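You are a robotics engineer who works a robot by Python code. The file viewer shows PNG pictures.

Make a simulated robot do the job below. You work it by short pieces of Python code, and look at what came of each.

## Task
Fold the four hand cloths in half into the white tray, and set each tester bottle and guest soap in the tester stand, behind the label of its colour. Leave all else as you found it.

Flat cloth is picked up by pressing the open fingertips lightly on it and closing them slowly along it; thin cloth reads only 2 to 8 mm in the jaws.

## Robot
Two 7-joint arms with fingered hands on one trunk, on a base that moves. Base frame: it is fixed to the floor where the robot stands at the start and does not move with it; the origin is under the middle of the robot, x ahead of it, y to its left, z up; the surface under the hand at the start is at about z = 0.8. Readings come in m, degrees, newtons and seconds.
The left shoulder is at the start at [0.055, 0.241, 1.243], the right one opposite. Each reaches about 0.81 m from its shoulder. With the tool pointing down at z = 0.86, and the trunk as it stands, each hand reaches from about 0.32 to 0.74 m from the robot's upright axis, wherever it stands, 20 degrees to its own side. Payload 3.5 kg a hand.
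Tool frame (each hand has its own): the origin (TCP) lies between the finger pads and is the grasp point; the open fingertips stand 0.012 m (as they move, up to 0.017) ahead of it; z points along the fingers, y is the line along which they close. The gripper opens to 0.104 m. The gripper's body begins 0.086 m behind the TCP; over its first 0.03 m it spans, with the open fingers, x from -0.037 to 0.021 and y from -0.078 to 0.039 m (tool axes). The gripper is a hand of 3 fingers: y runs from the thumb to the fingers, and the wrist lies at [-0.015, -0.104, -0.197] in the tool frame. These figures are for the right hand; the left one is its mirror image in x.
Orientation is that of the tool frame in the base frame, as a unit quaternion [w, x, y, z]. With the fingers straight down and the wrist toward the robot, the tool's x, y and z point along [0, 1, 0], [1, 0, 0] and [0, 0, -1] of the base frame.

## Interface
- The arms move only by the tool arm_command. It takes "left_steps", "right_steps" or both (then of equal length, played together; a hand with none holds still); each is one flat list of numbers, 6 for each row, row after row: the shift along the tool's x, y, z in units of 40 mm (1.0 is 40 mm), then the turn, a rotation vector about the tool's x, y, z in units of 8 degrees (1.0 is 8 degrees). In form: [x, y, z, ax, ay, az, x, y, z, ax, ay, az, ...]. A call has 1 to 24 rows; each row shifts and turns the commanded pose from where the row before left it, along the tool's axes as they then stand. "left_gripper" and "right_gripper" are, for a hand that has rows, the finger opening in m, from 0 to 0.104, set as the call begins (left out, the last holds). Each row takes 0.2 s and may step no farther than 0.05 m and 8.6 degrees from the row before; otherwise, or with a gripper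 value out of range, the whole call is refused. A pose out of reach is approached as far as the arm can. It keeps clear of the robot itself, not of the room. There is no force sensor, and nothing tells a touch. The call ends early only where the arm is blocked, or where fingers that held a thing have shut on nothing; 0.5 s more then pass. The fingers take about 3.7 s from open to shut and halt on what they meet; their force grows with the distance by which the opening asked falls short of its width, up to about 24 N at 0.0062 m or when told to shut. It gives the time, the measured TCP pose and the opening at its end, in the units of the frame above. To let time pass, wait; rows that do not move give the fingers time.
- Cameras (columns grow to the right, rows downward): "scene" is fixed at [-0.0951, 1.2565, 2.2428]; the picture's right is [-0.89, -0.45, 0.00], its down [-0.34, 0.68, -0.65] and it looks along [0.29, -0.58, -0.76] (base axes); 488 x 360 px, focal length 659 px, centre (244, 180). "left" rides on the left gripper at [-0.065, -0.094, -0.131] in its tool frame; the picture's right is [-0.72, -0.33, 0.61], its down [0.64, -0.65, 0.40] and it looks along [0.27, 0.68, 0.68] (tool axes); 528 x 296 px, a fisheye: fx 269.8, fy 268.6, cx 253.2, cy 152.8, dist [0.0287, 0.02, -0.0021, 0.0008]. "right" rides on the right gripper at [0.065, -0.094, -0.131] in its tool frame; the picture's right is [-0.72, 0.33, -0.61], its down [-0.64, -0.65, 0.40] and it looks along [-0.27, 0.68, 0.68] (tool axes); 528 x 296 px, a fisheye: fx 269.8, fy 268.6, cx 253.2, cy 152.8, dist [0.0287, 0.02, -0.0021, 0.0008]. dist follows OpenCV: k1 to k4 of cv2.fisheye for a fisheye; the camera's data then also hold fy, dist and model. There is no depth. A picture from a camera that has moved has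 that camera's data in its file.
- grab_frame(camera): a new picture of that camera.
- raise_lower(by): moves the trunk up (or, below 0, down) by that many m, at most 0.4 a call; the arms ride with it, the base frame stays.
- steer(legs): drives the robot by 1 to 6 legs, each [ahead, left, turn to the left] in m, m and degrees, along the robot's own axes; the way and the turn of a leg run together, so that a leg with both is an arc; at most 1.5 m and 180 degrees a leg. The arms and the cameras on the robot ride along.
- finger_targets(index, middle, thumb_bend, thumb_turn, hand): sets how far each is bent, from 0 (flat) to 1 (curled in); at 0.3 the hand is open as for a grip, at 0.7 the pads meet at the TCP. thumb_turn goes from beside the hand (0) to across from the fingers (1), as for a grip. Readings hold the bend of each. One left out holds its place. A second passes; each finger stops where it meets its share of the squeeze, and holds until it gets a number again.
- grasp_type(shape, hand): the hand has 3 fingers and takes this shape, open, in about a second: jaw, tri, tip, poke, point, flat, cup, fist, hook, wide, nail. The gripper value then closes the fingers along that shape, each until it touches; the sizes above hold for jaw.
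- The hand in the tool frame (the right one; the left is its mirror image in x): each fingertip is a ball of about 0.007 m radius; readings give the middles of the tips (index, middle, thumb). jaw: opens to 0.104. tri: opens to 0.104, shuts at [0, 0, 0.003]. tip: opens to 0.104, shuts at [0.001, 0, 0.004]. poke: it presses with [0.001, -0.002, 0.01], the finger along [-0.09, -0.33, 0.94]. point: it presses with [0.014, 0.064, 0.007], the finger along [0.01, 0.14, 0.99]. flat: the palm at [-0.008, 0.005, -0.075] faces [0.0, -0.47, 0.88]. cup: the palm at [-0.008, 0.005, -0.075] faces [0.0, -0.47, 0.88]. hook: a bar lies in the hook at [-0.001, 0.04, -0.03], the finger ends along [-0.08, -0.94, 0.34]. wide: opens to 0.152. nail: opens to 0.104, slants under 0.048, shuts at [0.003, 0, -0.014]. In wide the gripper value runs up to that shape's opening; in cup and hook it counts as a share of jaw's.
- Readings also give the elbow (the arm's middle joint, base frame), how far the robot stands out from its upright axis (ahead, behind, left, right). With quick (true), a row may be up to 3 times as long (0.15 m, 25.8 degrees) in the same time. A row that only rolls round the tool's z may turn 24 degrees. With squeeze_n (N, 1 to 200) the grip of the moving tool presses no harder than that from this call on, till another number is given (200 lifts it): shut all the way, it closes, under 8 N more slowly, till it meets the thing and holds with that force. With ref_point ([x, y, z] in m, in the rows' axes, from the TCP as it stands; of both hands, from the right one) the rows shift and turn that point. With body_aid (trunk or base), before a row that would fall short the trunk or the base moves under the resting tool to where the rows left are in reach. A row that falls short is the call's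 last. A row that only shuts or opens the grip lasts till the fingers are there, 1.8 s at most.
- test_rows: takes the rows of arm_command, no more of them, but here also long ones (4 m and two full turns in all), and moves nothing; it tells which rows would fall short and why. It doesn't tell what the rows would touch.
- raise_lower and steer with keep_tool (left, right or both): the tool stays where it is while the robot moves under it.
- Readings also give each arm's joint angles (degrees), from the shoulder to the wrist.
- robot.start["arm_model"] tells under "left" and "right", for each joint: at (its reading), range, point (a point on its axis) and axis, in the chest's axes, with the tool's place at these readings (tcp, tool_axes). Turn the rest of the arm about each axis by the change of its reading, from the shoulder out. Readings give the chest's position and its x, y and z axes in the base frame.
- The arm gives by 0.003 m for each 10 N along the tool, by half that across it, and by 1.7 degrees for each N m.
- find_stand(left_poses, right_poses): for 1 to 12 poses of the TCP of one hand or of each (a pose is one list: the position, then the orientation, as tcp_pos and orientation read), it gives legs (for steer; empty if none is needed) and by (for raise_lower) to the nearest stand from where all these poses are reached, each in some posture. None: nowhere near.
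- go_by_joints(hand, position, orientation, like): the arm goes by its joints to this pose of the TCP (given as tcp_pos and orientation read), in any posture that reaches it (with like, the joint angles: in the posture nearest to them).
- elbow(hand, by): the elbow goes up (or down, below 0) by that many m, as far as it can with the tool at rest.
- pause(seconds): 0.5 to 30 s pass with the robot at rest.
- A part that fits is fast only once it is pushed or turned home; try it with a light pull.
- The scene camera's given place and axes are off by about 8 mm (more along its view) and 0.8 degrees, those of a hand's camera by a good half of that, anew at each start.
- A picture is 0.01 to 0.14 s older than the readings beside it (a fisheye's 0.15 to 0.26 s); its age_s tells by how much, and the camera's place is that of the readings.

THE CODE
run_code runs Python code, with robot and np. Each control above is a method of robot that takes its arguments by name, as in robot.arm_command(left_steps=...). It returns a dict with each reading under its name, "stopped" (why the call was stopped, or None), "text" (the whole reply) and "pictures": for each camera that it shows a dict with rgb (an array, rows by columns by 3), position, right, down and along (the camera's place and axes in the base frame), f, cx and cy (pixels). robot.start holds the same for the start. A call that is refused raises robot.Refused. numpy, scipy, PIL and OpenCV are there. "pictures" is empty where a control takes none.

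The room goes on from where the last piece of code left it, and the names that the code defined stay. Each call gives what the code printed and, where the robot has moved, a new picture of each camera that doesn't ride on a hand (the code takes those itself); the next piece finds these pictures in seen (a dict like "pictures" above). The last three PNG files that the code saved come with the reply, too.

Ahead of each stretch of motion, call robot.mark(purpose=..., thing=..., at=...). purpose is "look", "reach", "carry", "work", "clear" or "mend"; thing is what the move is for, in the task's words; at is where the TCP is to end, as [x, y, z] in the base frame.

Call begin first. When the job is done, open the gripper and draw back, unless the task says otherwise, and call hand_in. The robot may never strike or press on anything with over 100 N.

Request:
begin()

```text
The code runs in /workdir/runs/start0.
time_s: 0.0
left_tcp_pos: [0.3559, 0.3537, 1.0051]
left_orientation: [0.001, 0.707, 0.707, 0.001]
left_gripper_width: 0.1036
left_shape: jaw
left_bend: [0.3, 0.3, 0.3, 0.97]
left_fingertips: [[-0.0058, 0.0584, 0.0032], [0.0113, 0.0592, 0.0032], [0.0005, -0.0589, 0.0019]]
left_joint angles: [-10.5, 54.2, 23.6, 143.4, 50.1, -87.7, 30.7]
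left_elbow: [0.034, 0.492, 1.075]
right_tcp_pos: [0.4685, 0.0509, 1.1521]
right_orientation: [0.0, 0.708, 0.707, 0.0]
right_gripper_width: 0.1036
right_shape: jaw
right_bend: [0.3, 0.3, 0.3, 0.97]
right_fingertips: [[0.006, 0.0583, 0.0033], [-0.0109, 0.0591, 0.0037], [0.0, -0.0589, 0.002]]
right_joint angles: [107.1, 5.4, -82.0, 97.0, 65.2, -97.9, 88.1]
right_elbow: [0.351, -0.24, 1.307]
trunk travel left (down, up): [-0.339, 0.415]
robot x, y, heading: [0.0014, -0.0008, -0.1]
stands out: [0.54, 0.24, 0.57, 0.3]
chest position: [0.0354, 0.0, 1.245]
chest axes: [[0.9952, 0.0, -0.0982], [0.0, 1.0, 0.0], [0.0982, 0.0, 0.9952]]
at 0 s; pictures: scene
```

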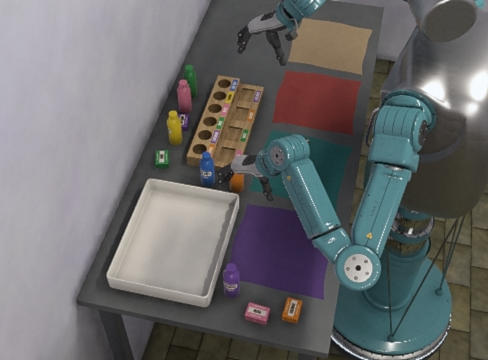

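```python
import numpy as np, cv2
from PIL import Image
print(robot.start.keys())
print(robot.start['arm_model'])
P={}
for c in ['scene','left','right']:
    r=robot.grab_frame(camera=c)
    p=r['pictures'][c]; P[c]=p
    print(c,{k:v for k,v in p.items() if k!='rgb'})
    im=Image.fromarray(p['rgb'])
    s=3 if c=='scene' else 2.5
    im.resize((int(im.width*s),int(im.height*s)),Image.BICUBIC).save(f'{c}0.png')
```

```text
dict_keys(['stopped', 'text', 'time_s', 'left_tcp_pos', 'left_orientation', 'left_gripper_width', 'left_shape', 'left_bend', 'left_fingertips', 'left_joint angles', 'left_elbow', 'right_tcp_pos', 'right_orientation', 'right_gripper_width', 'right_shape', 'right_bend', 'right_fingertips', 'right_joint angles', 'right_elbow', 'trunk travel left (down, up)', 'robot x, y, heading', 'stands out', 'chest position', 'chest axes', 'pictures', 'arm_model'])
{'left': {'at': [-10.47, 54.17, 23.65, 143.38, 50.09, -87.71, 30.73], 'range': [[-66.0, 170.0], [-23.0, 147.0], [-147.0, 147.0], [2.0, 144.0], [-164.0, 164.0], [-115.0, 115.0], [-172.0, 172.0]], 'point': [[0.02, 0.1735, 0.0], [0.02, 0.2405, 0.0], [0.0104, 0.3139, -0.0521], [0.0155, 0.4918, -0.1692], [0.0944, 0.4656, -0.1262], [0.219, 0.3689, -0.0214], [0.2563, 0.3689, -0.0619]], 'axis': [[0.0, -1.0, 0.0], [0.9833, 0.0, -0.1817], [0.1064, -0.8108, 0.5756], [0.2595, -0.5362, -0.8033], [-0.658, 0.5107, -0.5534], [-0.3758, -0.8595, -0.3463], [-0.6783, 0.0005, 0.7348]], 'slides': [False, False, False, False, False, False, False], 'tcp': [0.3425, 0.3537, -0.2073], 'tool_axes': [[0.0004, 1.0, -0.0004], [0.995, -0.0004, 0.0995], [0.0995, -0.0004, -0.995]]}, 'right': {'at': [107.08, 5.37, -82.0, 96.96, 65.16, -97.92, 88.08], 'range': [[-66.0, 170.0], [-23.0, 147.0], [-147.0, 147.0], [2.0, 144.0], [-164.0, 164.0], [-115.0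, 115.0], [-172.0, 172.0]], 'point': [[0.02, -0.1735, 0.0], [0.02, -0.2405, 0.0], [0.1061, -0.249, 0.0265], [0.3084, -0.2404, 0.0928], [0.3297, -0.1515, 0.1127], [0.3168, 0.0359, 0.1361], [0.3541, 0.0359, 0.0956]], 'axis': [[0.0, -1.0, 0.0], [0.2937, 0.0, -0.9559], [0.9517, -0.0936, 0.2924], [-0.3033, -0.1385, 0.9428], [-0.0679, 0.99, 0.1236], [0.7351, -0.0341, 0.6771], [0.6775, -0.0009, -0.7356]], 'slides': [False, False, False, False, False, False, False], 'tcp': [0.4402, 0.0509, -0.0499], 'tool_axes': [[0.001, 1.0, -0.0002], [0.9951, -0.001, 0.0984], [0.0984, -0.0003, -0.9951]]}}
scene {'position': array([-0.0951,  1.2565,  2.2428]), 'right': array([-0.8926, -0.4508,  0.    ]), 'down': array([-0.3439,  0.681 , -0.6465]), 'along': array([ 0.2914, -0.5771, -0.7629]), 'f': 659.2, 'cx': 244.0, 'cy': 180.0, 'age_s': 0.039}
left {'position': array([0.2622, 0.2886, 1.1356]), 'right': array([-0.3255, -0.72  , -0.6129]), 'down': array([-0.6516,  0.6405, -0.4062]), 'along': array([ 0.6851,  0.2671, -0.6778]), 'f': 269.8, 'cx': 253.2, 'cy': 152.8, 'fy': 268.6, 'dist': array([ 0.0287,  0.02  , -0.0021,  0.0008]), 'model': 'fisheye', 'age_s': 0.229}
right {'position': array([0.3741, 0.1162, 1.2839]), 'right': array([ 0.3251, -0.7187,  0.6146]), 'down': array([-0.6532, -0.6406, -0.4035]), 'along': array([ 0.6838, -0.2703, -0.6778]), 'f': 269.8, 'cx': 253.2, 'cy': 152.8, 'fy': 268.6, 'dist': array([ 0.0287,  0.02  , -0.0021,  0.0008]), 'model': 'fisheye', 'age_s': 0.217}
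at 0 s; pictures: scene0.png, left0.png, right0.png
```

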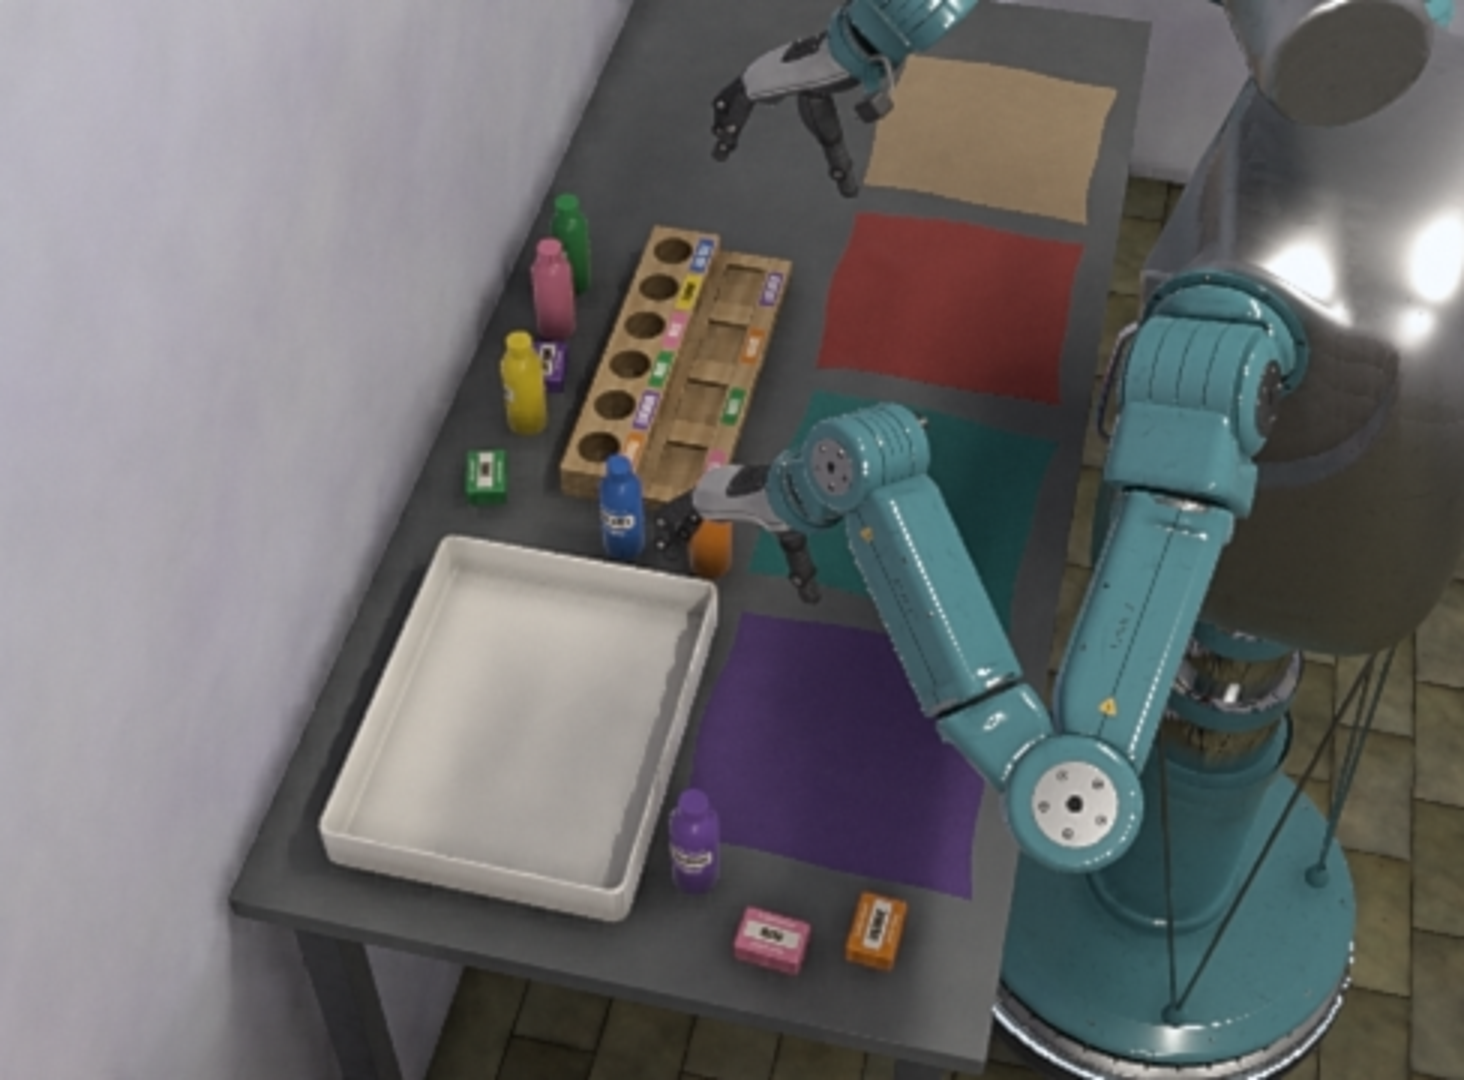

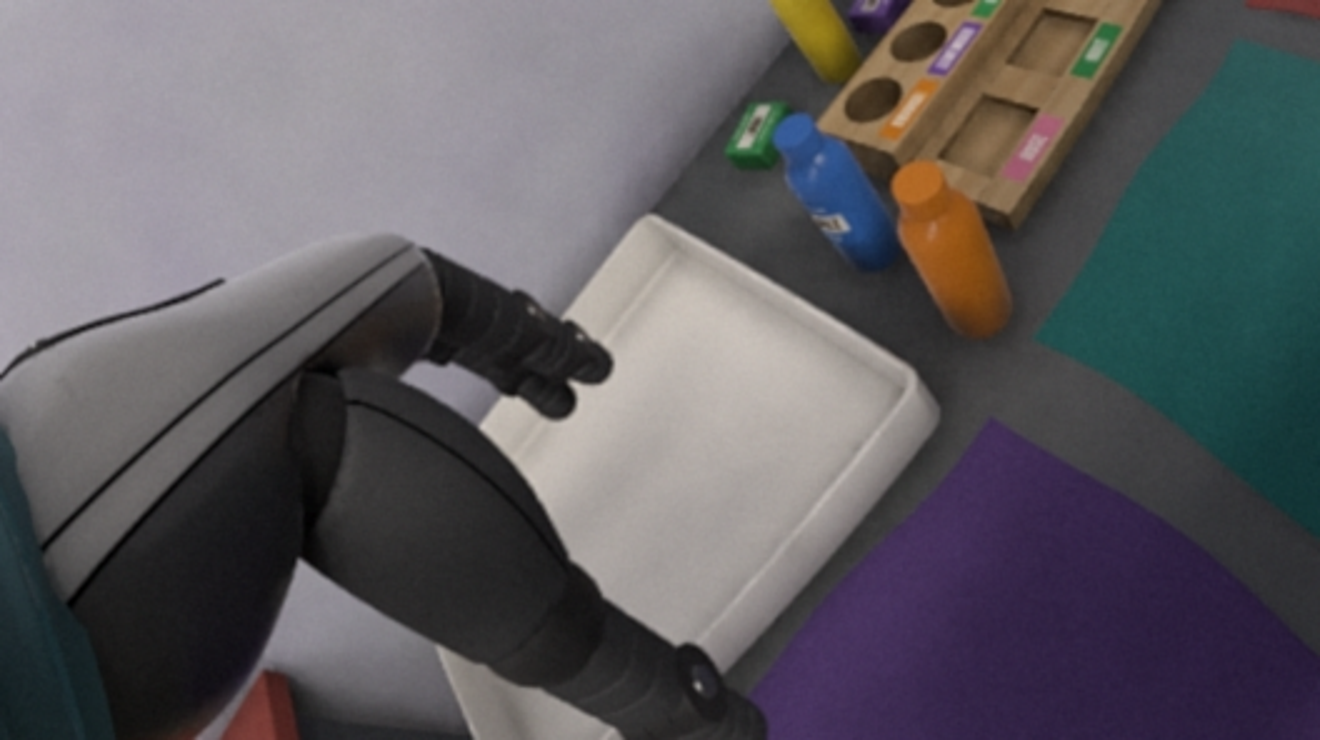

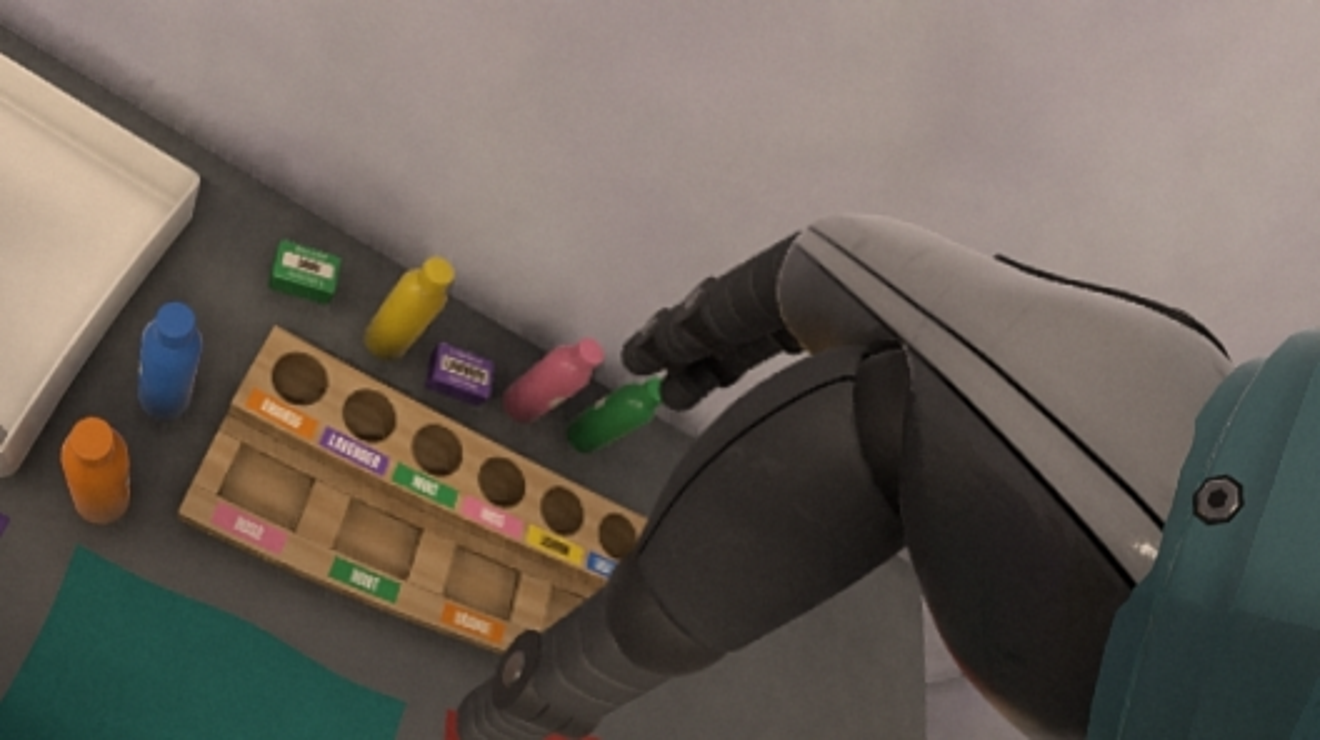

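```python
from scipy.spatial.transform import Rotation as Rot
from PIL import ImageDraw
def snap(c,n=4):
    ims=[]
    for i in range(n):
        p=robot.grab_frame(camera=c)['pictures'][c]; ims.append(p['rgb'].astype(float))
    p=dict(p); p['rgb']=np.mean(ims,0).round().astype(np.uint8); return p
def proj(p,X):
    X=np.asarray(X,float); d=X-p['position']
    x=d@p['right']; y=d@p['down']; z=d@p['along']
    if p.get('model')=='fisheye':
        r=np.hypot(x,y); th=np.arctan2(r,z); k=p['dist']
        td=th*(1+k[0]*th**2+k[1]*th**4+k[2]*th**6+k[3]*th**8)
        s=td/np.maximum(r,1e-9)
        return np.stack([p['f']*x*s+p['cx'],p['fy']*y*s+p['cy']],-1)
    return np.stack([p['f']*x/z+p['cx'],p['f']*y/z+p['cy']],-1)
def ray(p,u,v):
    if p.get('model')=='fisheye':
        a=(u-p['cx'])/p['f']; b=(v-p['cy'])/p['fy']; td=np.hypot(a,b); k=p['dist']; th=td
        for i in range(20):
            th=td/(1+k[0]*th**2+k[1]*th**4+k[2]*th**6+k[3]*th**8)
        s=np.sin(th)/max(td,1e-9); d=np.array([a*s,b*s,np.cos(th)])
    else:
        d=np.array([(u-p['cx'])/p['f'],(v-p['cy'])/p['f'],1.])
    w=d[0]*p['right']+d[1]*p['down']+d[2]*p['along']; return w/np.linalg.norm(w)
def onz(p,u,v,z):
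    d=ray(p,u,v); return p['position']+d*(z-p['position'][2])/d[2]
def tri(obs):
    A=np.zeros((3,3)); b=np.zeros(3)
    for p,u,v in obs:
        d=ray(p,u,v); M=np.eye(3)-np.outer(d,d); A+=M; b+=M@p['position']
    X=np.linalg.solve(A,b)
    res=[np.linalg.norm(np.cross(X-p['position'],ray(p,u,v))) for p,u,v in obs]
    return X,np.array(res)
def ortho(p,z,xr,yr,ppm=1000,name=None,grid=0.05,gain=1.0):
    # up = +x, left = +y
    H=int((xr[1]-xr[0])*ppm); W=int((yr[1]-yr[0])*ppm)
    xs=xr[1]-(np.arange(H)+.5)/ppm; ys=yr[1]-(np.arange(W)+.5)/ppm
    X=np.stack(np.broadcast_arrays(xs[:,None],ys[None,:],z),-1)
    uv=proj(p,X).astype(np.float32)
    im=cv2.remap(p['rgb'],uv[...,0],uv[...,1],cv2.INTER_CUBIC)
    im=np.clip(im.astype(float)*gain,0,255).astype(np.uint8)
    I=Image.fromarray(im)
    if grid:
        D=ImageDraw.Draw(I,'RGBA')
        for x in np.arange(np.ceil(xr[0]/grid),np.floor(xr[1]/grid)+1)*grid:
            r=(xr[1]-x)*ppm; D.line([(0,r),(W,r)],fill=(255,255,255,60)); D.text((2,r+1),f'{x:.2f}',fill=(255,255,0,255))
        for y in np.arange(np.ceil(yr[0]/grid),np.floor(yr[1]/grid)+1)*grid:
            c=(yr[1]-y)*ppm; D.line([(c,0),(c,H)],fill=(255,255,255,60)); D.text((c+2,2),f'{y:.2f}',fill=(255,255,0,255))
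    if name: I.save(name)
    return I
def crop(p,box,s,name,step=10,gain=1.0,pts=None):
    u0,v0,u1,v1=box
    a=np.clip(p['rgb'][v0:v1,u0:u1].astype(float)*gain,0,255).astype(np.uint8)
    I=Image.fromarray(a).resize((int((u1-u0)*s),int((v1-v0)*s)),Image.BICUBIC)
    D=ImageDraw.Draw(I,'RGBA')
    if step:
        for u in range(-(-u0//step)*step,u1,step):
            c=(u-u0+.5)*s; D.line([(c,0),(c,8)],fill=(255,255,0,255)); D.text((c+2,8),str(u),fill=(255,255,0,255))
        for v in range(-(-v0//step)*step,v1,step):
            c=(v-v0+.5)*s; D.line([(0,c),(8,c)],fill=(255,255,0,255)); D.text((10,c-4),str(v),fill=(255,255,0,255))
    if pts is not None:
        for q in proj(p,np.array(pts)):
            c=((q[0]-u0+.5)*s,(q[1]-v0+.5)*s); D.ellipse([c[0]-2,c[1]-2,c[0]+2,c[1]+2],fill=(0,255,255,255))
    if name: I.save(name)
    return I
S0=snap('scene',8); L0=snap('left',8); R0=snap('right',8)
ortho(S0,0.8,(0.15,0.85),(-0.65,0.8),1000,'o_s.png',gain=1.3)
ortho(L0,0.8,(0.15,0.85),(-0.65,0.8),1000,'o_l.png',gain=1.3)
ortho(R0,0.8,(0.15,0.85),(-0.65,0.8),1000,'o_r.png',gain=1.3)
```

```text
at 0 s; pictures: o_s.png, o_l.png, o_r.png
```

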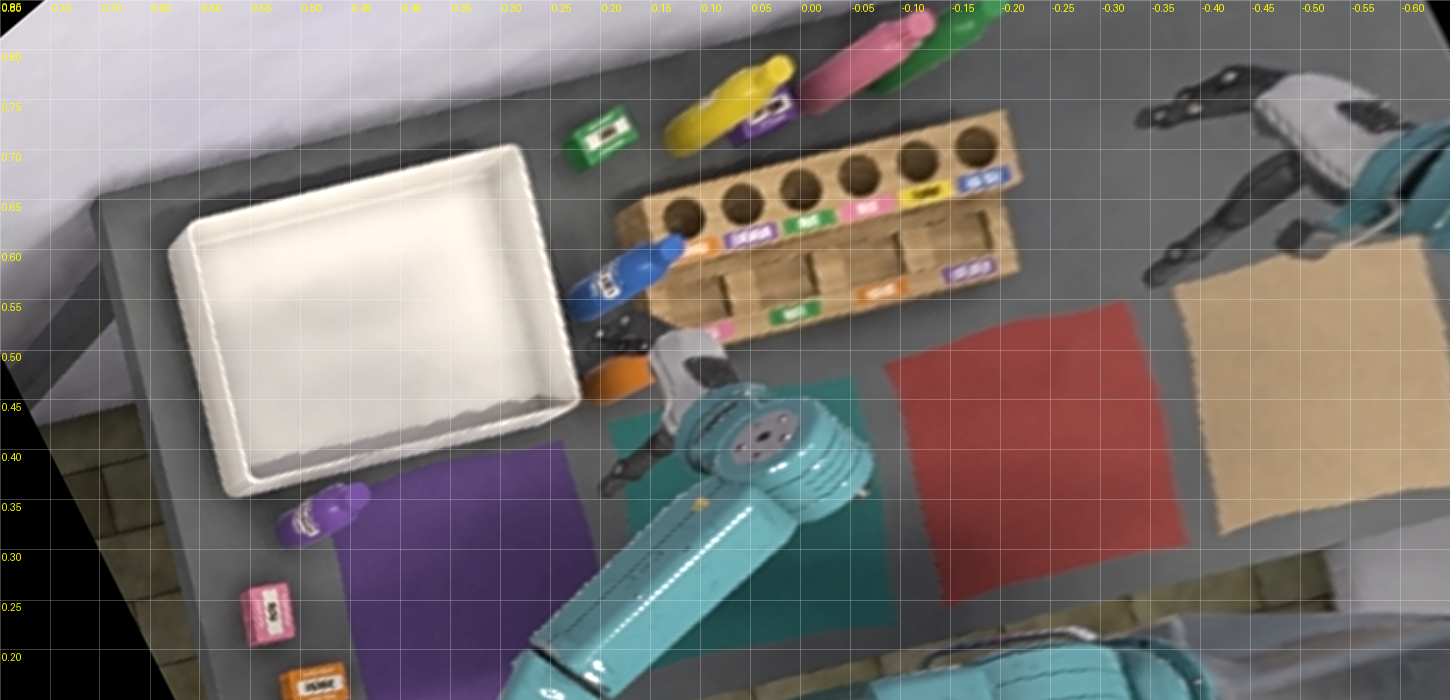

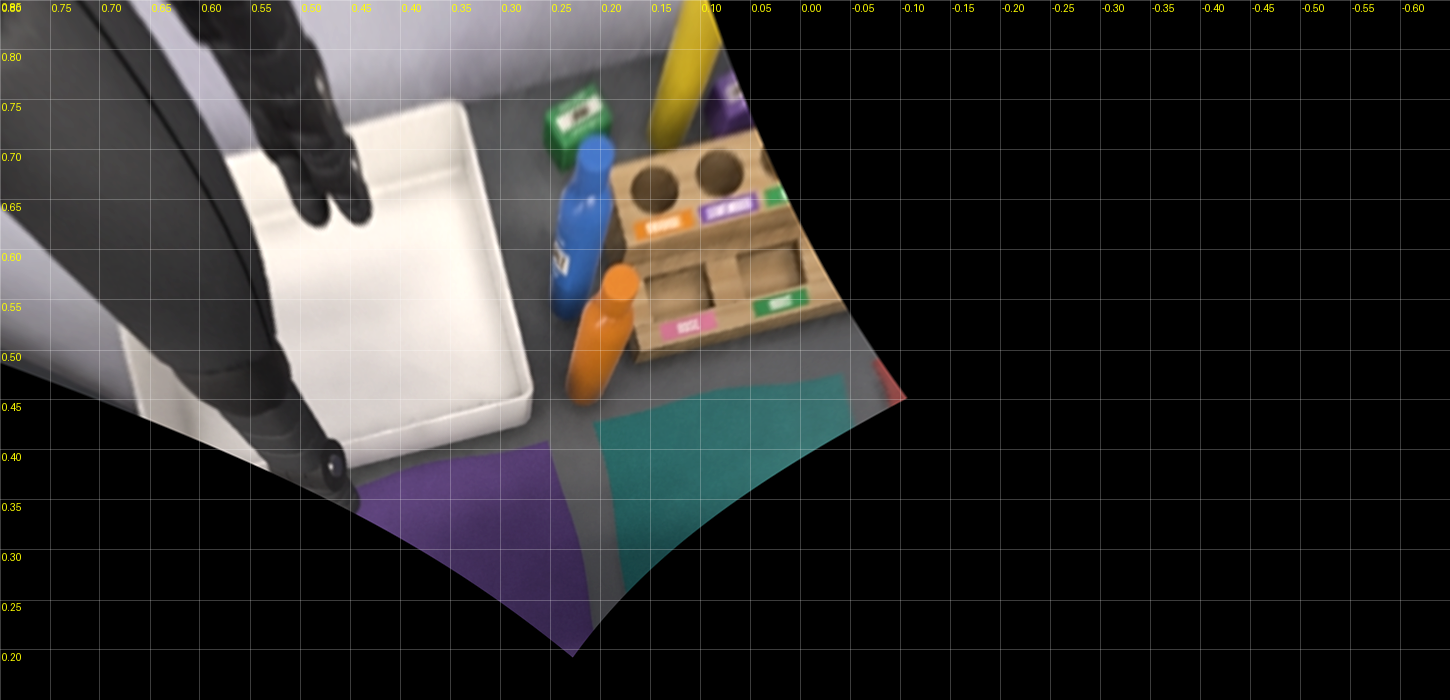

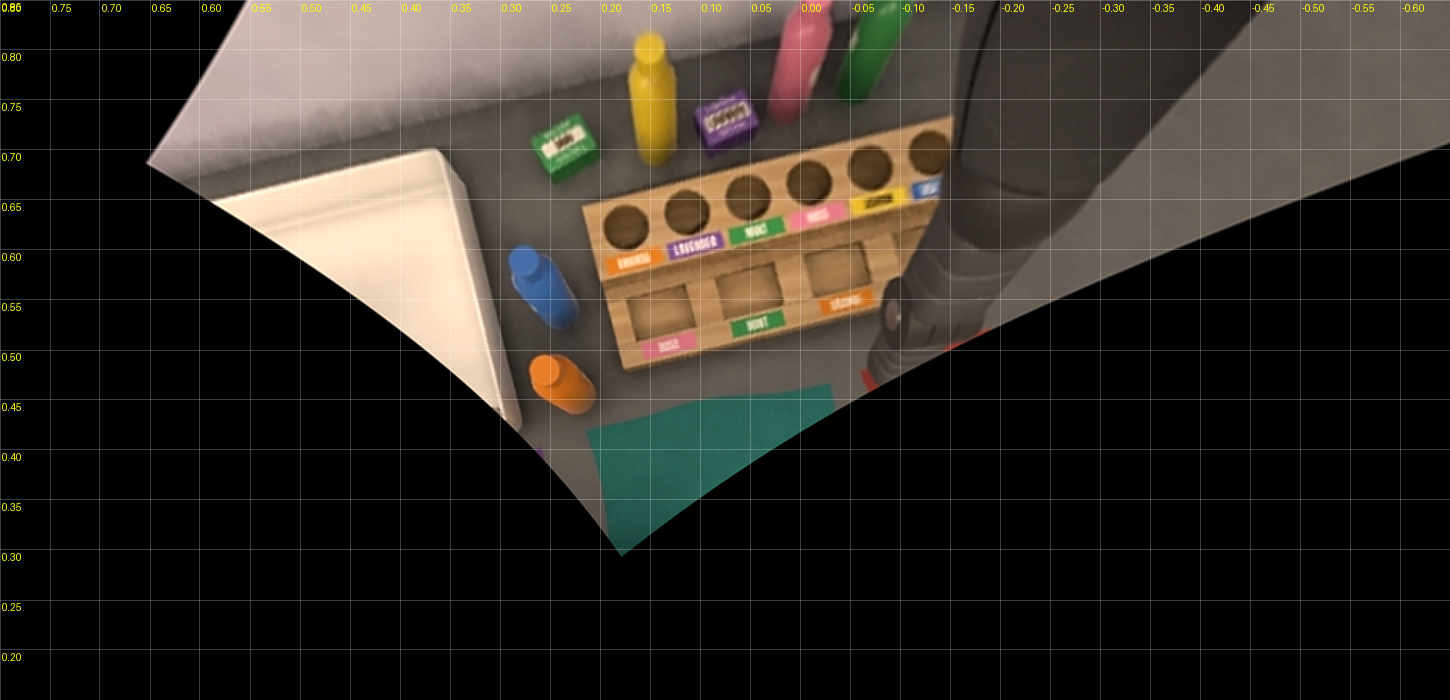

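```python
crop(S0,(135,50,295,210),7,'c1.png',gain=1.3)
crop(L0,(240,0,500,190),5.5,'c2.png',gain=1.3)
crop(R0,(0,50,290,296),4.6,'c3.png',gain=1.3)
```

```text
at 0 s; pictures: c1.png, c2.png, c3.png
```

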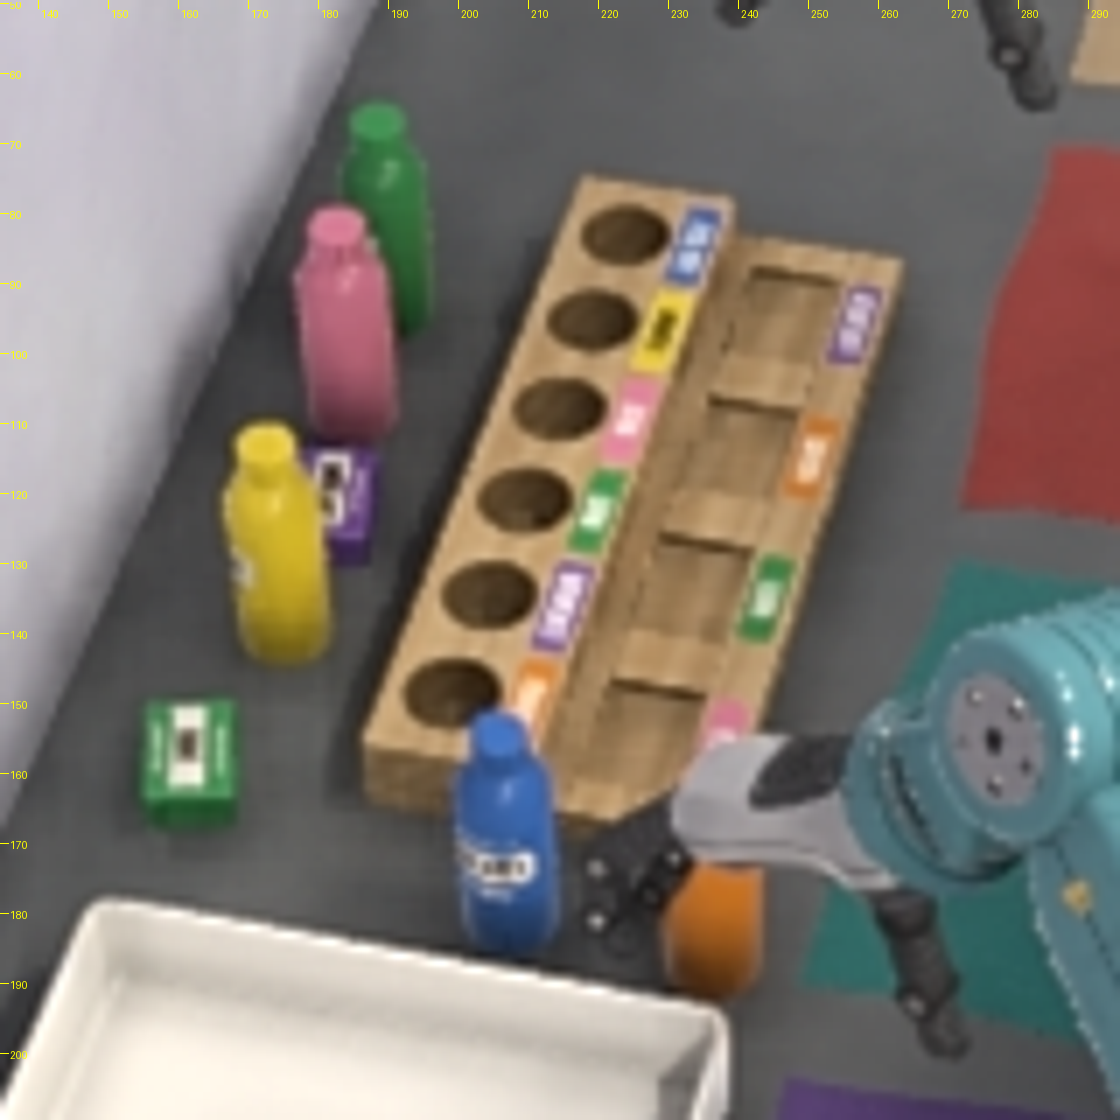

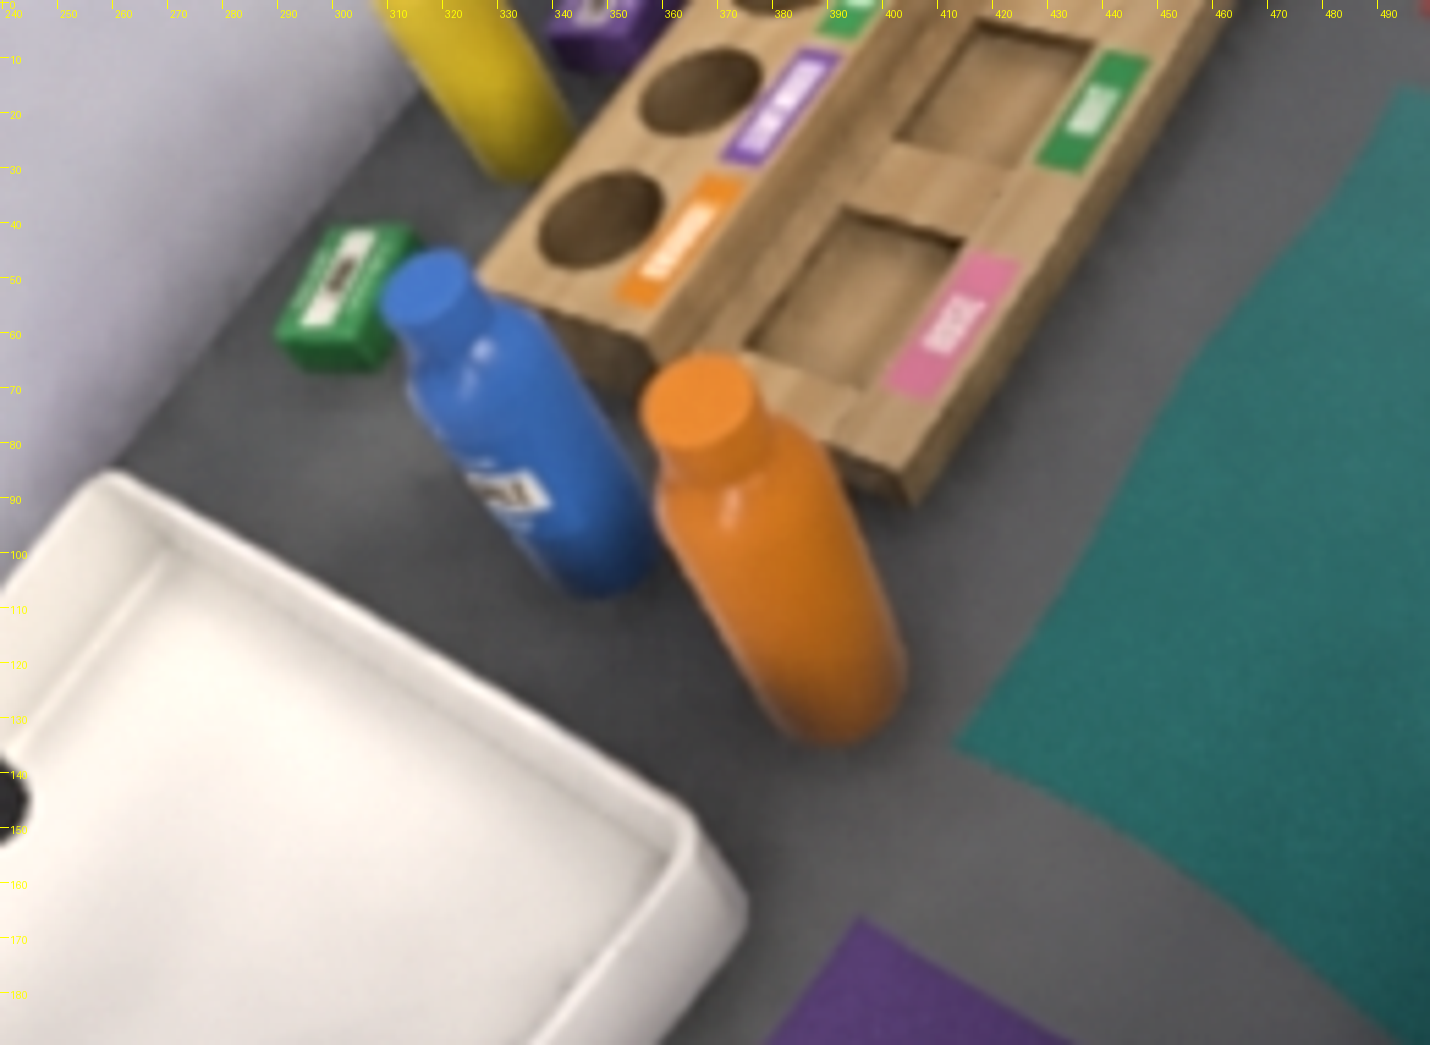

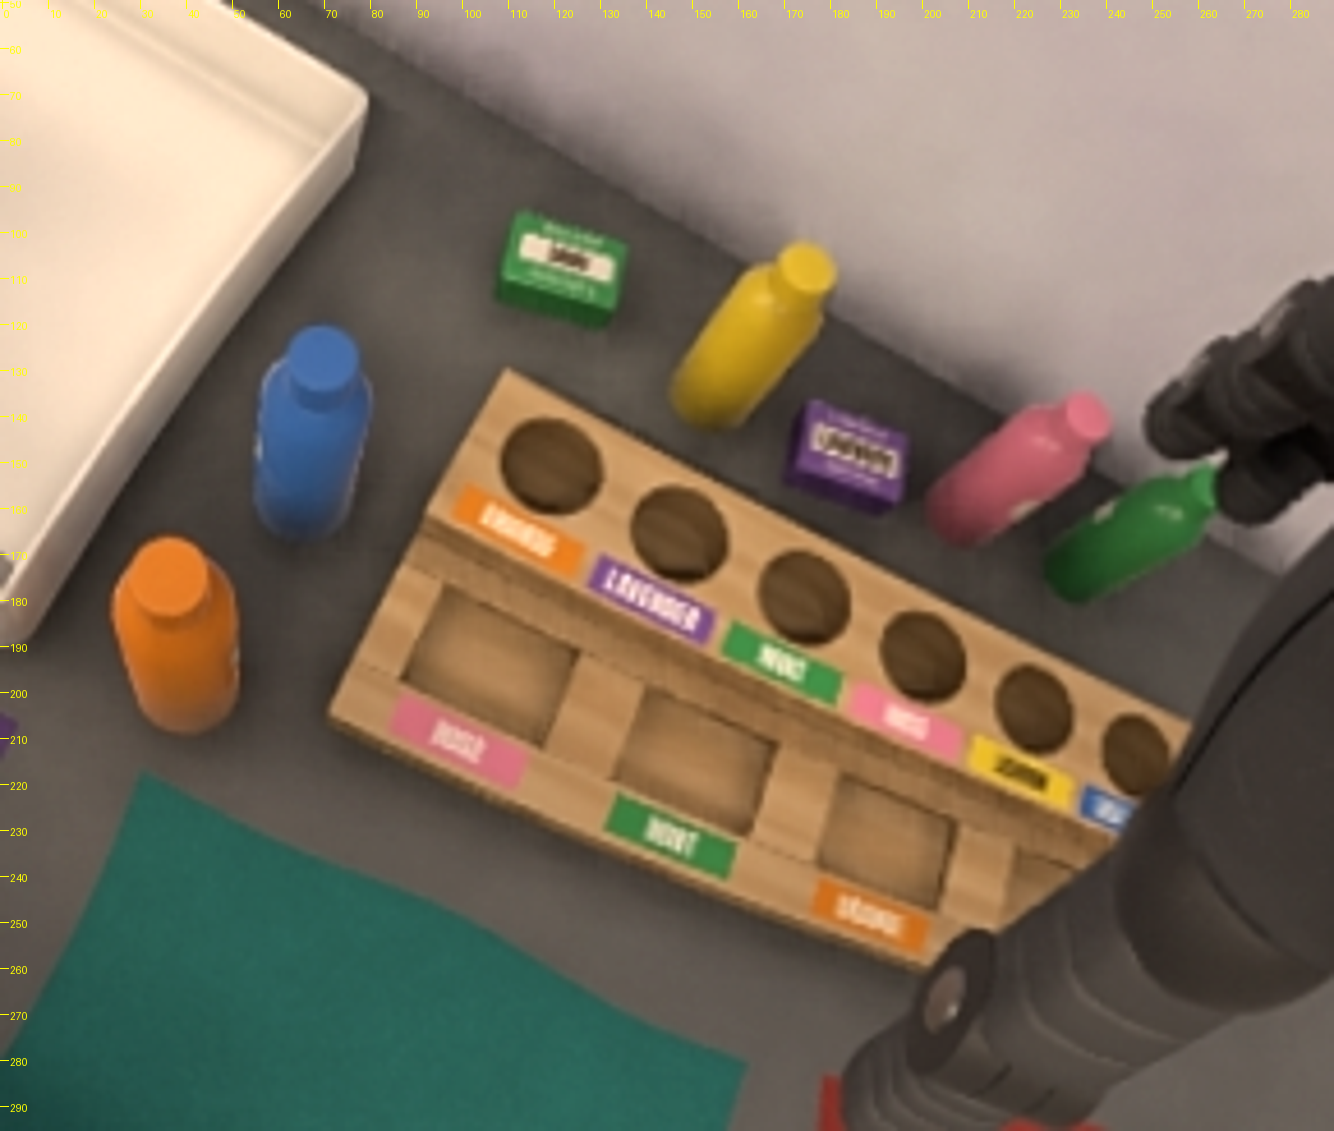

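```python
from scipy.optimize import least_squares
def cu(box,s,x,y): return (box[0]+x/s-.5, box[1]+y/s-.5)
S0['cam']='scene';L0['cam']='left';R0['cam']='right'
OBS=[]
def add(p,box,s,d,sig=0.5):
    for k,(x,y) in d.items(): OBS.append((p,k,cu(box,s,x,y),sig))
add(S0,(135,50),7,dict(h1=(452,693),h2=(489,595),h3=(524,500),h4=(559,409),h5=(592,320),h6=(625,235),capB=(498,730),capY=(267,442),capP=(337,225),capG=(377,121),soapG=(188,745),tealTL=(802,985),tealTR=(957,558),purTR=(787,1078),redTL=(960,509),lsG=(765,598),lsO=(810,459),lbV=(562,606),lbG=(596,511),lbP=(629,419),lbY=(662,331),stBL=(362,742)),0.4)
add(L0,(240,0),5.5,dict(h1=(601,220),h2=(700,92),capB=(428,287),capO=(698,400),soapG=(340,277),tealTL=(950,746),tealTR=(1402,83),purTR=(860,914),lsG=(1092,110),lsP=(953,324),lbV=(781,106),lbO=(680,239),stBL=(474,275),stFL=(903,470)))
add(R0,(0,50),4.6,dict(h1=(552,466),h2=(679,533),h3=(804,597),h4=(923,656),h5=(1033,708),h6=(1136,755),capB=(324,357),capO=(169,574),capY=(807,267),capP=(1087,416),soapG=(567,258),tealTL=(142,770),tealTR=(748,1063),purTR=(18,722),redTL=(822,1075),lsG=(671,835),lsP=(458,741),lsO=(871,914),lbV=(652,599),lbO=(519,530),lbG=(782,662),lbP=(906,722),lbY=(1021,771),stBL=(507,367),stFL=(328,710)))
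CAL={c:np.zeros(6) for c in ['scene','left','right']}
def cal(p,c=None):
    c=CAL[p['cam']] if c is None else c
    M=np.stack([p['right'],p['down'],p['along']],1)
    U,_,Vt=np.linalg.svd(M); M=U@Vt
    q=dict(p); q['position']=p['position']+M@c[:3]
    M2=M@Rot.from_rotvec(c[3:]).as_matrix()
    q['right'],q['down'],q['along']=M2.T; return q
FIX={}   # known points
LEVEL=[['h1','h2','h3','h4','h5','h6','lbV','lbG','lbP','lbY','lbO','stBL'],['tealTL','tealTR','purTR','redTL'],['lsG','lsP','lsO','stFL'],['capB','capO','capY','capP','capG']]
PT={}
def ba(verbose=True):
    names=sorted({o[1] for o in OBS if o[1] not in FIX})
    X0=[]
    for n in names:
        ob=[(cal(o[0]),*o[2]) for o in OBS if o[1]==n]
        X0.append(PT[n] if n in PT else (tri(ob)[0] if len(ob)>1 else onz(*ob[0],0.85)))
    cams=['scene','left','right']
    pics={id(o[0]):o[0] for o in OBS}
    def f(v):
        C={c:v[6*i:6*i+6] for i,c in enumerate(cams)}
        X=dict(zip(names,v[18:].reshape(-1,3))); X.update(FIX)
        cp={k:cal(p,C[p['cam']]) for k,p in pics.items()}
        r=[(proj(cp[id(p)],X[k])-np.array(uv))/sig for p,k,uv,sig in OBS]
        for c in cams:
            k=1 if c=='scene' else 0.55
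            r.append(C[c][:3]/(np.array([0.005,0.005,0.008])*k)); r.append(C[c][3:]/np.radians(0.5*k))
        for g in LEVEL:
            z=np.array([X[n][2] for n in g if n in X]); r.append((z-z.mean())/0.0007)
        r.append(np.array([(X[n][2]-0.85)/0.3 for n in names]))
        return np.concatenate(r)
    v0=np.concatenate([CAL[c] for c in cams]+X0)
    s=least_squares(f,v0,x_scale=0.01,loss='soft_l1',f_scale=2)
    for i,c in enumerate(cams): CAL[c]=s.x[6*i:6*i+6]
    cov=np.linalg.inv(s.jac.T@s.jac); sd=np.sqrt(np.diag(cov))[18:].reshape(-1,3)
    for n,X,d in zip(names,s.x[18:].reshape(-1,3),sd):
        PT[n]=X
        if verbose: print(n,X.round(4),(d*1000).round(1))
    r=s.fun[:2*len(OBS)].reshape(-1,2)
    print('rms',np.sqrt((r**2).mean()), [(o[0]['cam'],o[1],x.round(1)) for o,x in zip(OBS,r) if np.abs(x).max()>2])
    for c in cams: print(c,(CAL[c][:3]*1000).round(1),np.degrees(CAL[c][3:]).round(2))
ba()
st=robot.start
def Rq(q): return Rot.from_quat([q[1],q[2],q[3],q[0]]).as_matrix()
def tips(st,h): return np.array(st[h+'_tcp_pos'])+np.array(st[h+'_fingertips'])@Rq(st[h+'_orientation']).T
T=np.vstack([tips(st,'left'),tips(st,'right')])
crop(cal(S0),(200,0,330,210),5,'c1.png',gain=1.8,pts=T)
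crop(cal(L0),(150,90,350,296),5,'c2.png',gain=1.8,pts=T[:3])
crop(cal(R0),(150,90,350,296),5,'c3.png',gain=1.8,pts=T[3:])
```

```text
capB [0.5408 0.2351 0.9167] [3.3 2.5 3.5]
capG [ 0.764  -0.0554  0.9168] [4.6 4.1 3.6]
capO [0.4575 0.2197 0.9167] [3.  2.4 3.5]
capP [0.7449 0.0109 0.9167] [4.4 3.3 3.6]
capY [0.7029 0.1396 0.917 ] [4.1 2.9 3.6]
h1 [0.6047 0.1663 0.8416] [3.7 2.7 4. ]
h2 [0.6186 0.1107 0.8417] [3.8 2.9 4. ]
h3 [0.6326 0.0546 0.8416] [3.9 3.1 4. ]
h4 [ 0.6463 -0.0014  0.8416] [4.  3.3 4. ]
h5 [ 0.6603 -0.057   0.8417] [4.1 3.6 4. ]
h6 [ 0.6742 -0.1132  0.8417] [4.2 3.9 4. ]
lbG [0.6024 0.0469 0.8417] [3.7 3.1 4. ]
lbO [0.5749 0.1588 0.8417] [3.6 2.7 4. ]
lbP [ 0.616  -0.0097  0.8416] [3.8 3.3 4. ]
lbV [0.5885 0.1029 0.8418] [3.6 2.9 4. ]
lbY [ 0.6302 -0.0652  0.8417] [4.  3.6 4. ]
lsG [0.5235 0.0426 0.822 ] [3.4 3.1 4.1]
lsO [ 0.5448 -0.0424  0.8218] [3.6 3.5 4.2]
lsP [0.502  0.1275 0.8219] [3.3 2.7 4.1]
purTR [0.4053 0.2556 0.803 ] [3.  2.5 4.1]
redTL [ 0.4811 -0.0623  0.8028] [3.4 3.6 4.2]
soapG [0.6957 0.2282 0.8244] [4.1 2.8 4.2]
stBL [0.6244 0.2059 0.8418] [3.8 2.7 4. ]
stFL [0.4793 0.1706 0.8218] [3.2 2.6 4.1]
tealTL [0.4224 0.2112 0.803 ] [3.1 2.6 4.2]
tealTR [ 0.4693 -0.0334  0.803 ] [3.3 3.4 4.2]
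rms 0.32769093215364536 []
scene [-1.6  4.   4.8] [-0.26 -0.06 -0.29]
left [-0.4  1.8 -0.4] [-0.24 -0.07  0.36]
right [3.  0.1 0.4] [ 0.12  0.19 -0.09]
at 0 s; pictures: c1.png, c2.png, c3.png
```

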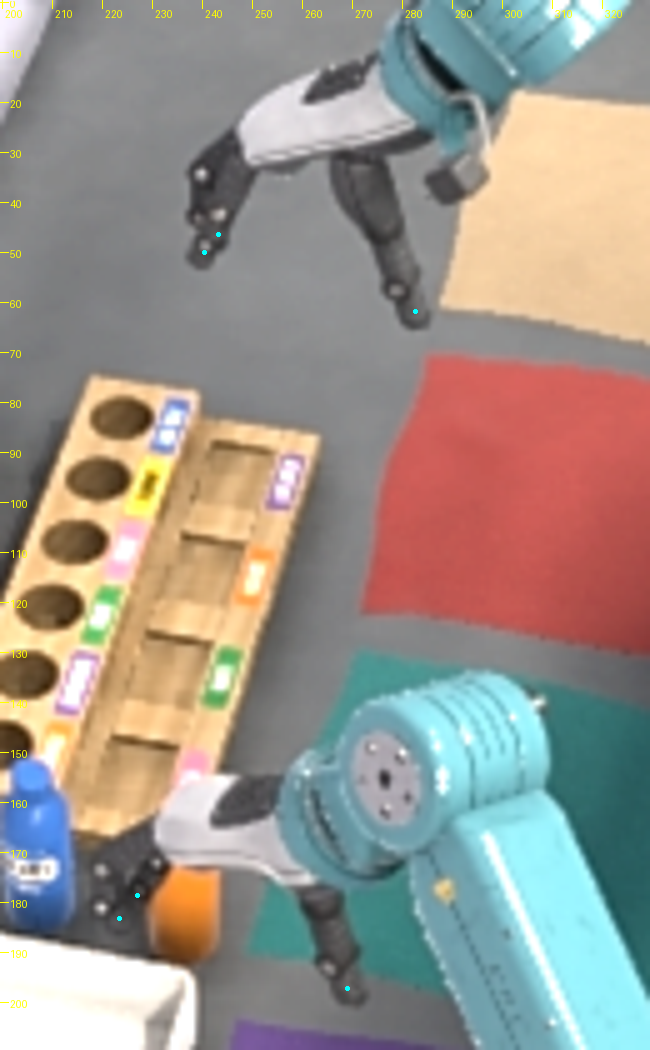

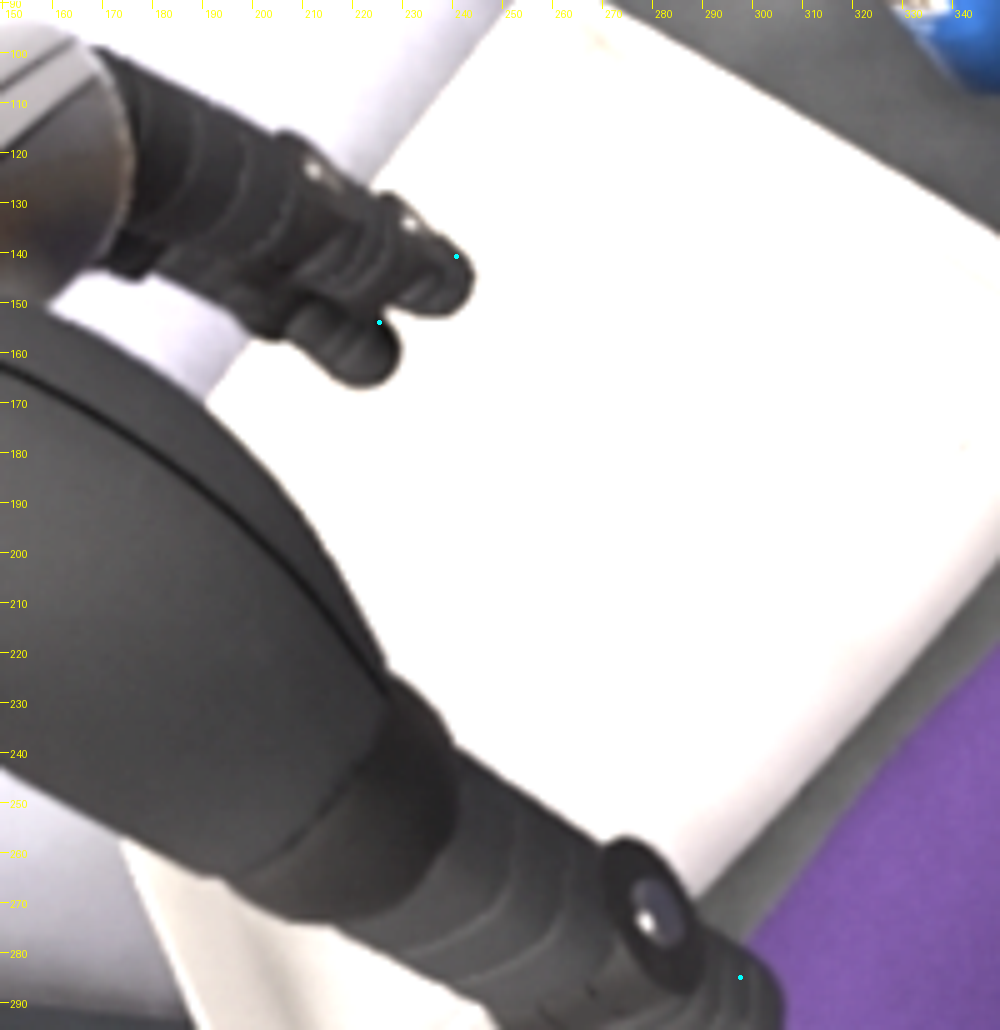

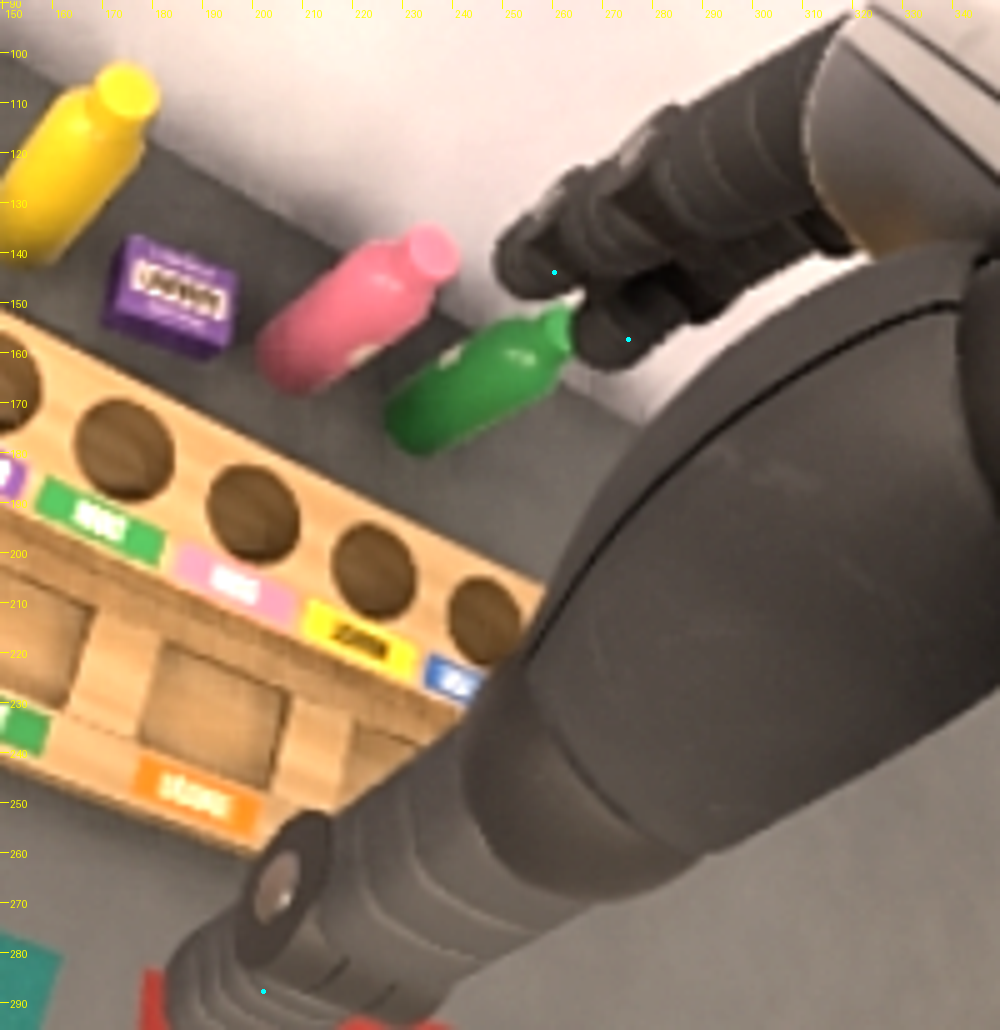

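```python
for n,X in zip(['Li0','Lm0','Lt0','Ri0','Rm0','Rt0'],T): FIX[n]=X
add(L0,(150,90),5,dict(Li0=(436,279),Lm0=(362,352)),1.0)
add(R0,(150,90),5,dict(Ri0=(532,263),Rm0=(612,333)),1.0)
add(S0,(200,0),5,dict(Rt0=(415,314),Lt0=(352,990),Ri0=(202,254)),0.7)
ba()
crop(cal(S0),(200,0,330,210),5,'c1.png',gain=1.8,pts=T)
crop(cal(S0),(95,170,345,360),5.5,'c2.png',gain=1.2)
```

```text
capB [0.5442 0.2309 0.9147] [1.7 0.8 1.8]
capG [ 0.7673 -0.0613  0.9148] [2.7 2.6 2. ]
capO [0.4606 0.2157 0.9147] [1.5 0.8 1.8]
capP [0.7482 0.0056 0.9148] [2.4 1.7 1.9]
capY [0.7064 0.1348 0.915 ] [2.2 1.3 1.9]
h1 [0.6083 0.1617 0.8391] [2.  1.1 2.3]
h2 [0.622  0.106  0.8393] [2.  1.2 2.3]
h3 [0.636  0.0497 0.8392] [2.1 1.5 2.3]
h4 [ 0.6496 -0.0066  0.8392] [2.1 1.7 2.3]
h5 [ 0.6636 -0.0625  0.8393] [2.2 2.  2.3]
h6 [ 0.6774 -0.1189  0.8393] [2.3 2.3 2.3]
lbG [0.6057 0.042  0.8393] [2.  1.5 2.3]
lbO [0.5783 0.1543 0.8393] [1.9 1.1 2.3]
lbP [ 0.6192 -0.0148  0.8392] [2.  1.7 2.3]
lbV [0.5918 0.0982 0.8394] [1.9 1.2 2.3]
lbY [ 0.6333 -0.0706  0.8393] [2.1 2.  2.3]
lsG [0.5266 0.0379 0.8193] [1.7 1.5 2.5]
lsO [ 0.5478 -0.0475  0.8191] [1.9 1.9 2.6]
lsP [0.5052 0.1231 0.8193] [1.7 1.1 2.5]
purTR [0.4086 0.2518 0.8   ] [1.5 0.9 2.5]
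redTL [ 0.4839 -0.0674  0.7998] [1.7 2.  2.6]
soapG [0.6996 0.2235 0.822 ] [2.5 1.2 2.6]
stBL [0.6281 0.2013 0.8394] [2.1 1.1 2.3]
stFL [0.4826 0.1664 0.8191] [1.7 1.  2.5]
tealTL [0.4257 0.2072 0.8   ] [1.5 1.  2.5]
tealTR [ 0.4721 -0.0384  0.8   ] [1.6 1.8 2.6]
rms 0.33857679370149013 []
scene [-1.8  5.7  6.1] [-0.15 -0.09 -0.06]
left [ 2.1 -1.7  1.7] [-0.15 -0.03  0.49]
right [5.7 0.9 4. ] [-0.01  0.3  -0.04]
at 0 s; pictures: c1.png, c2.png
```

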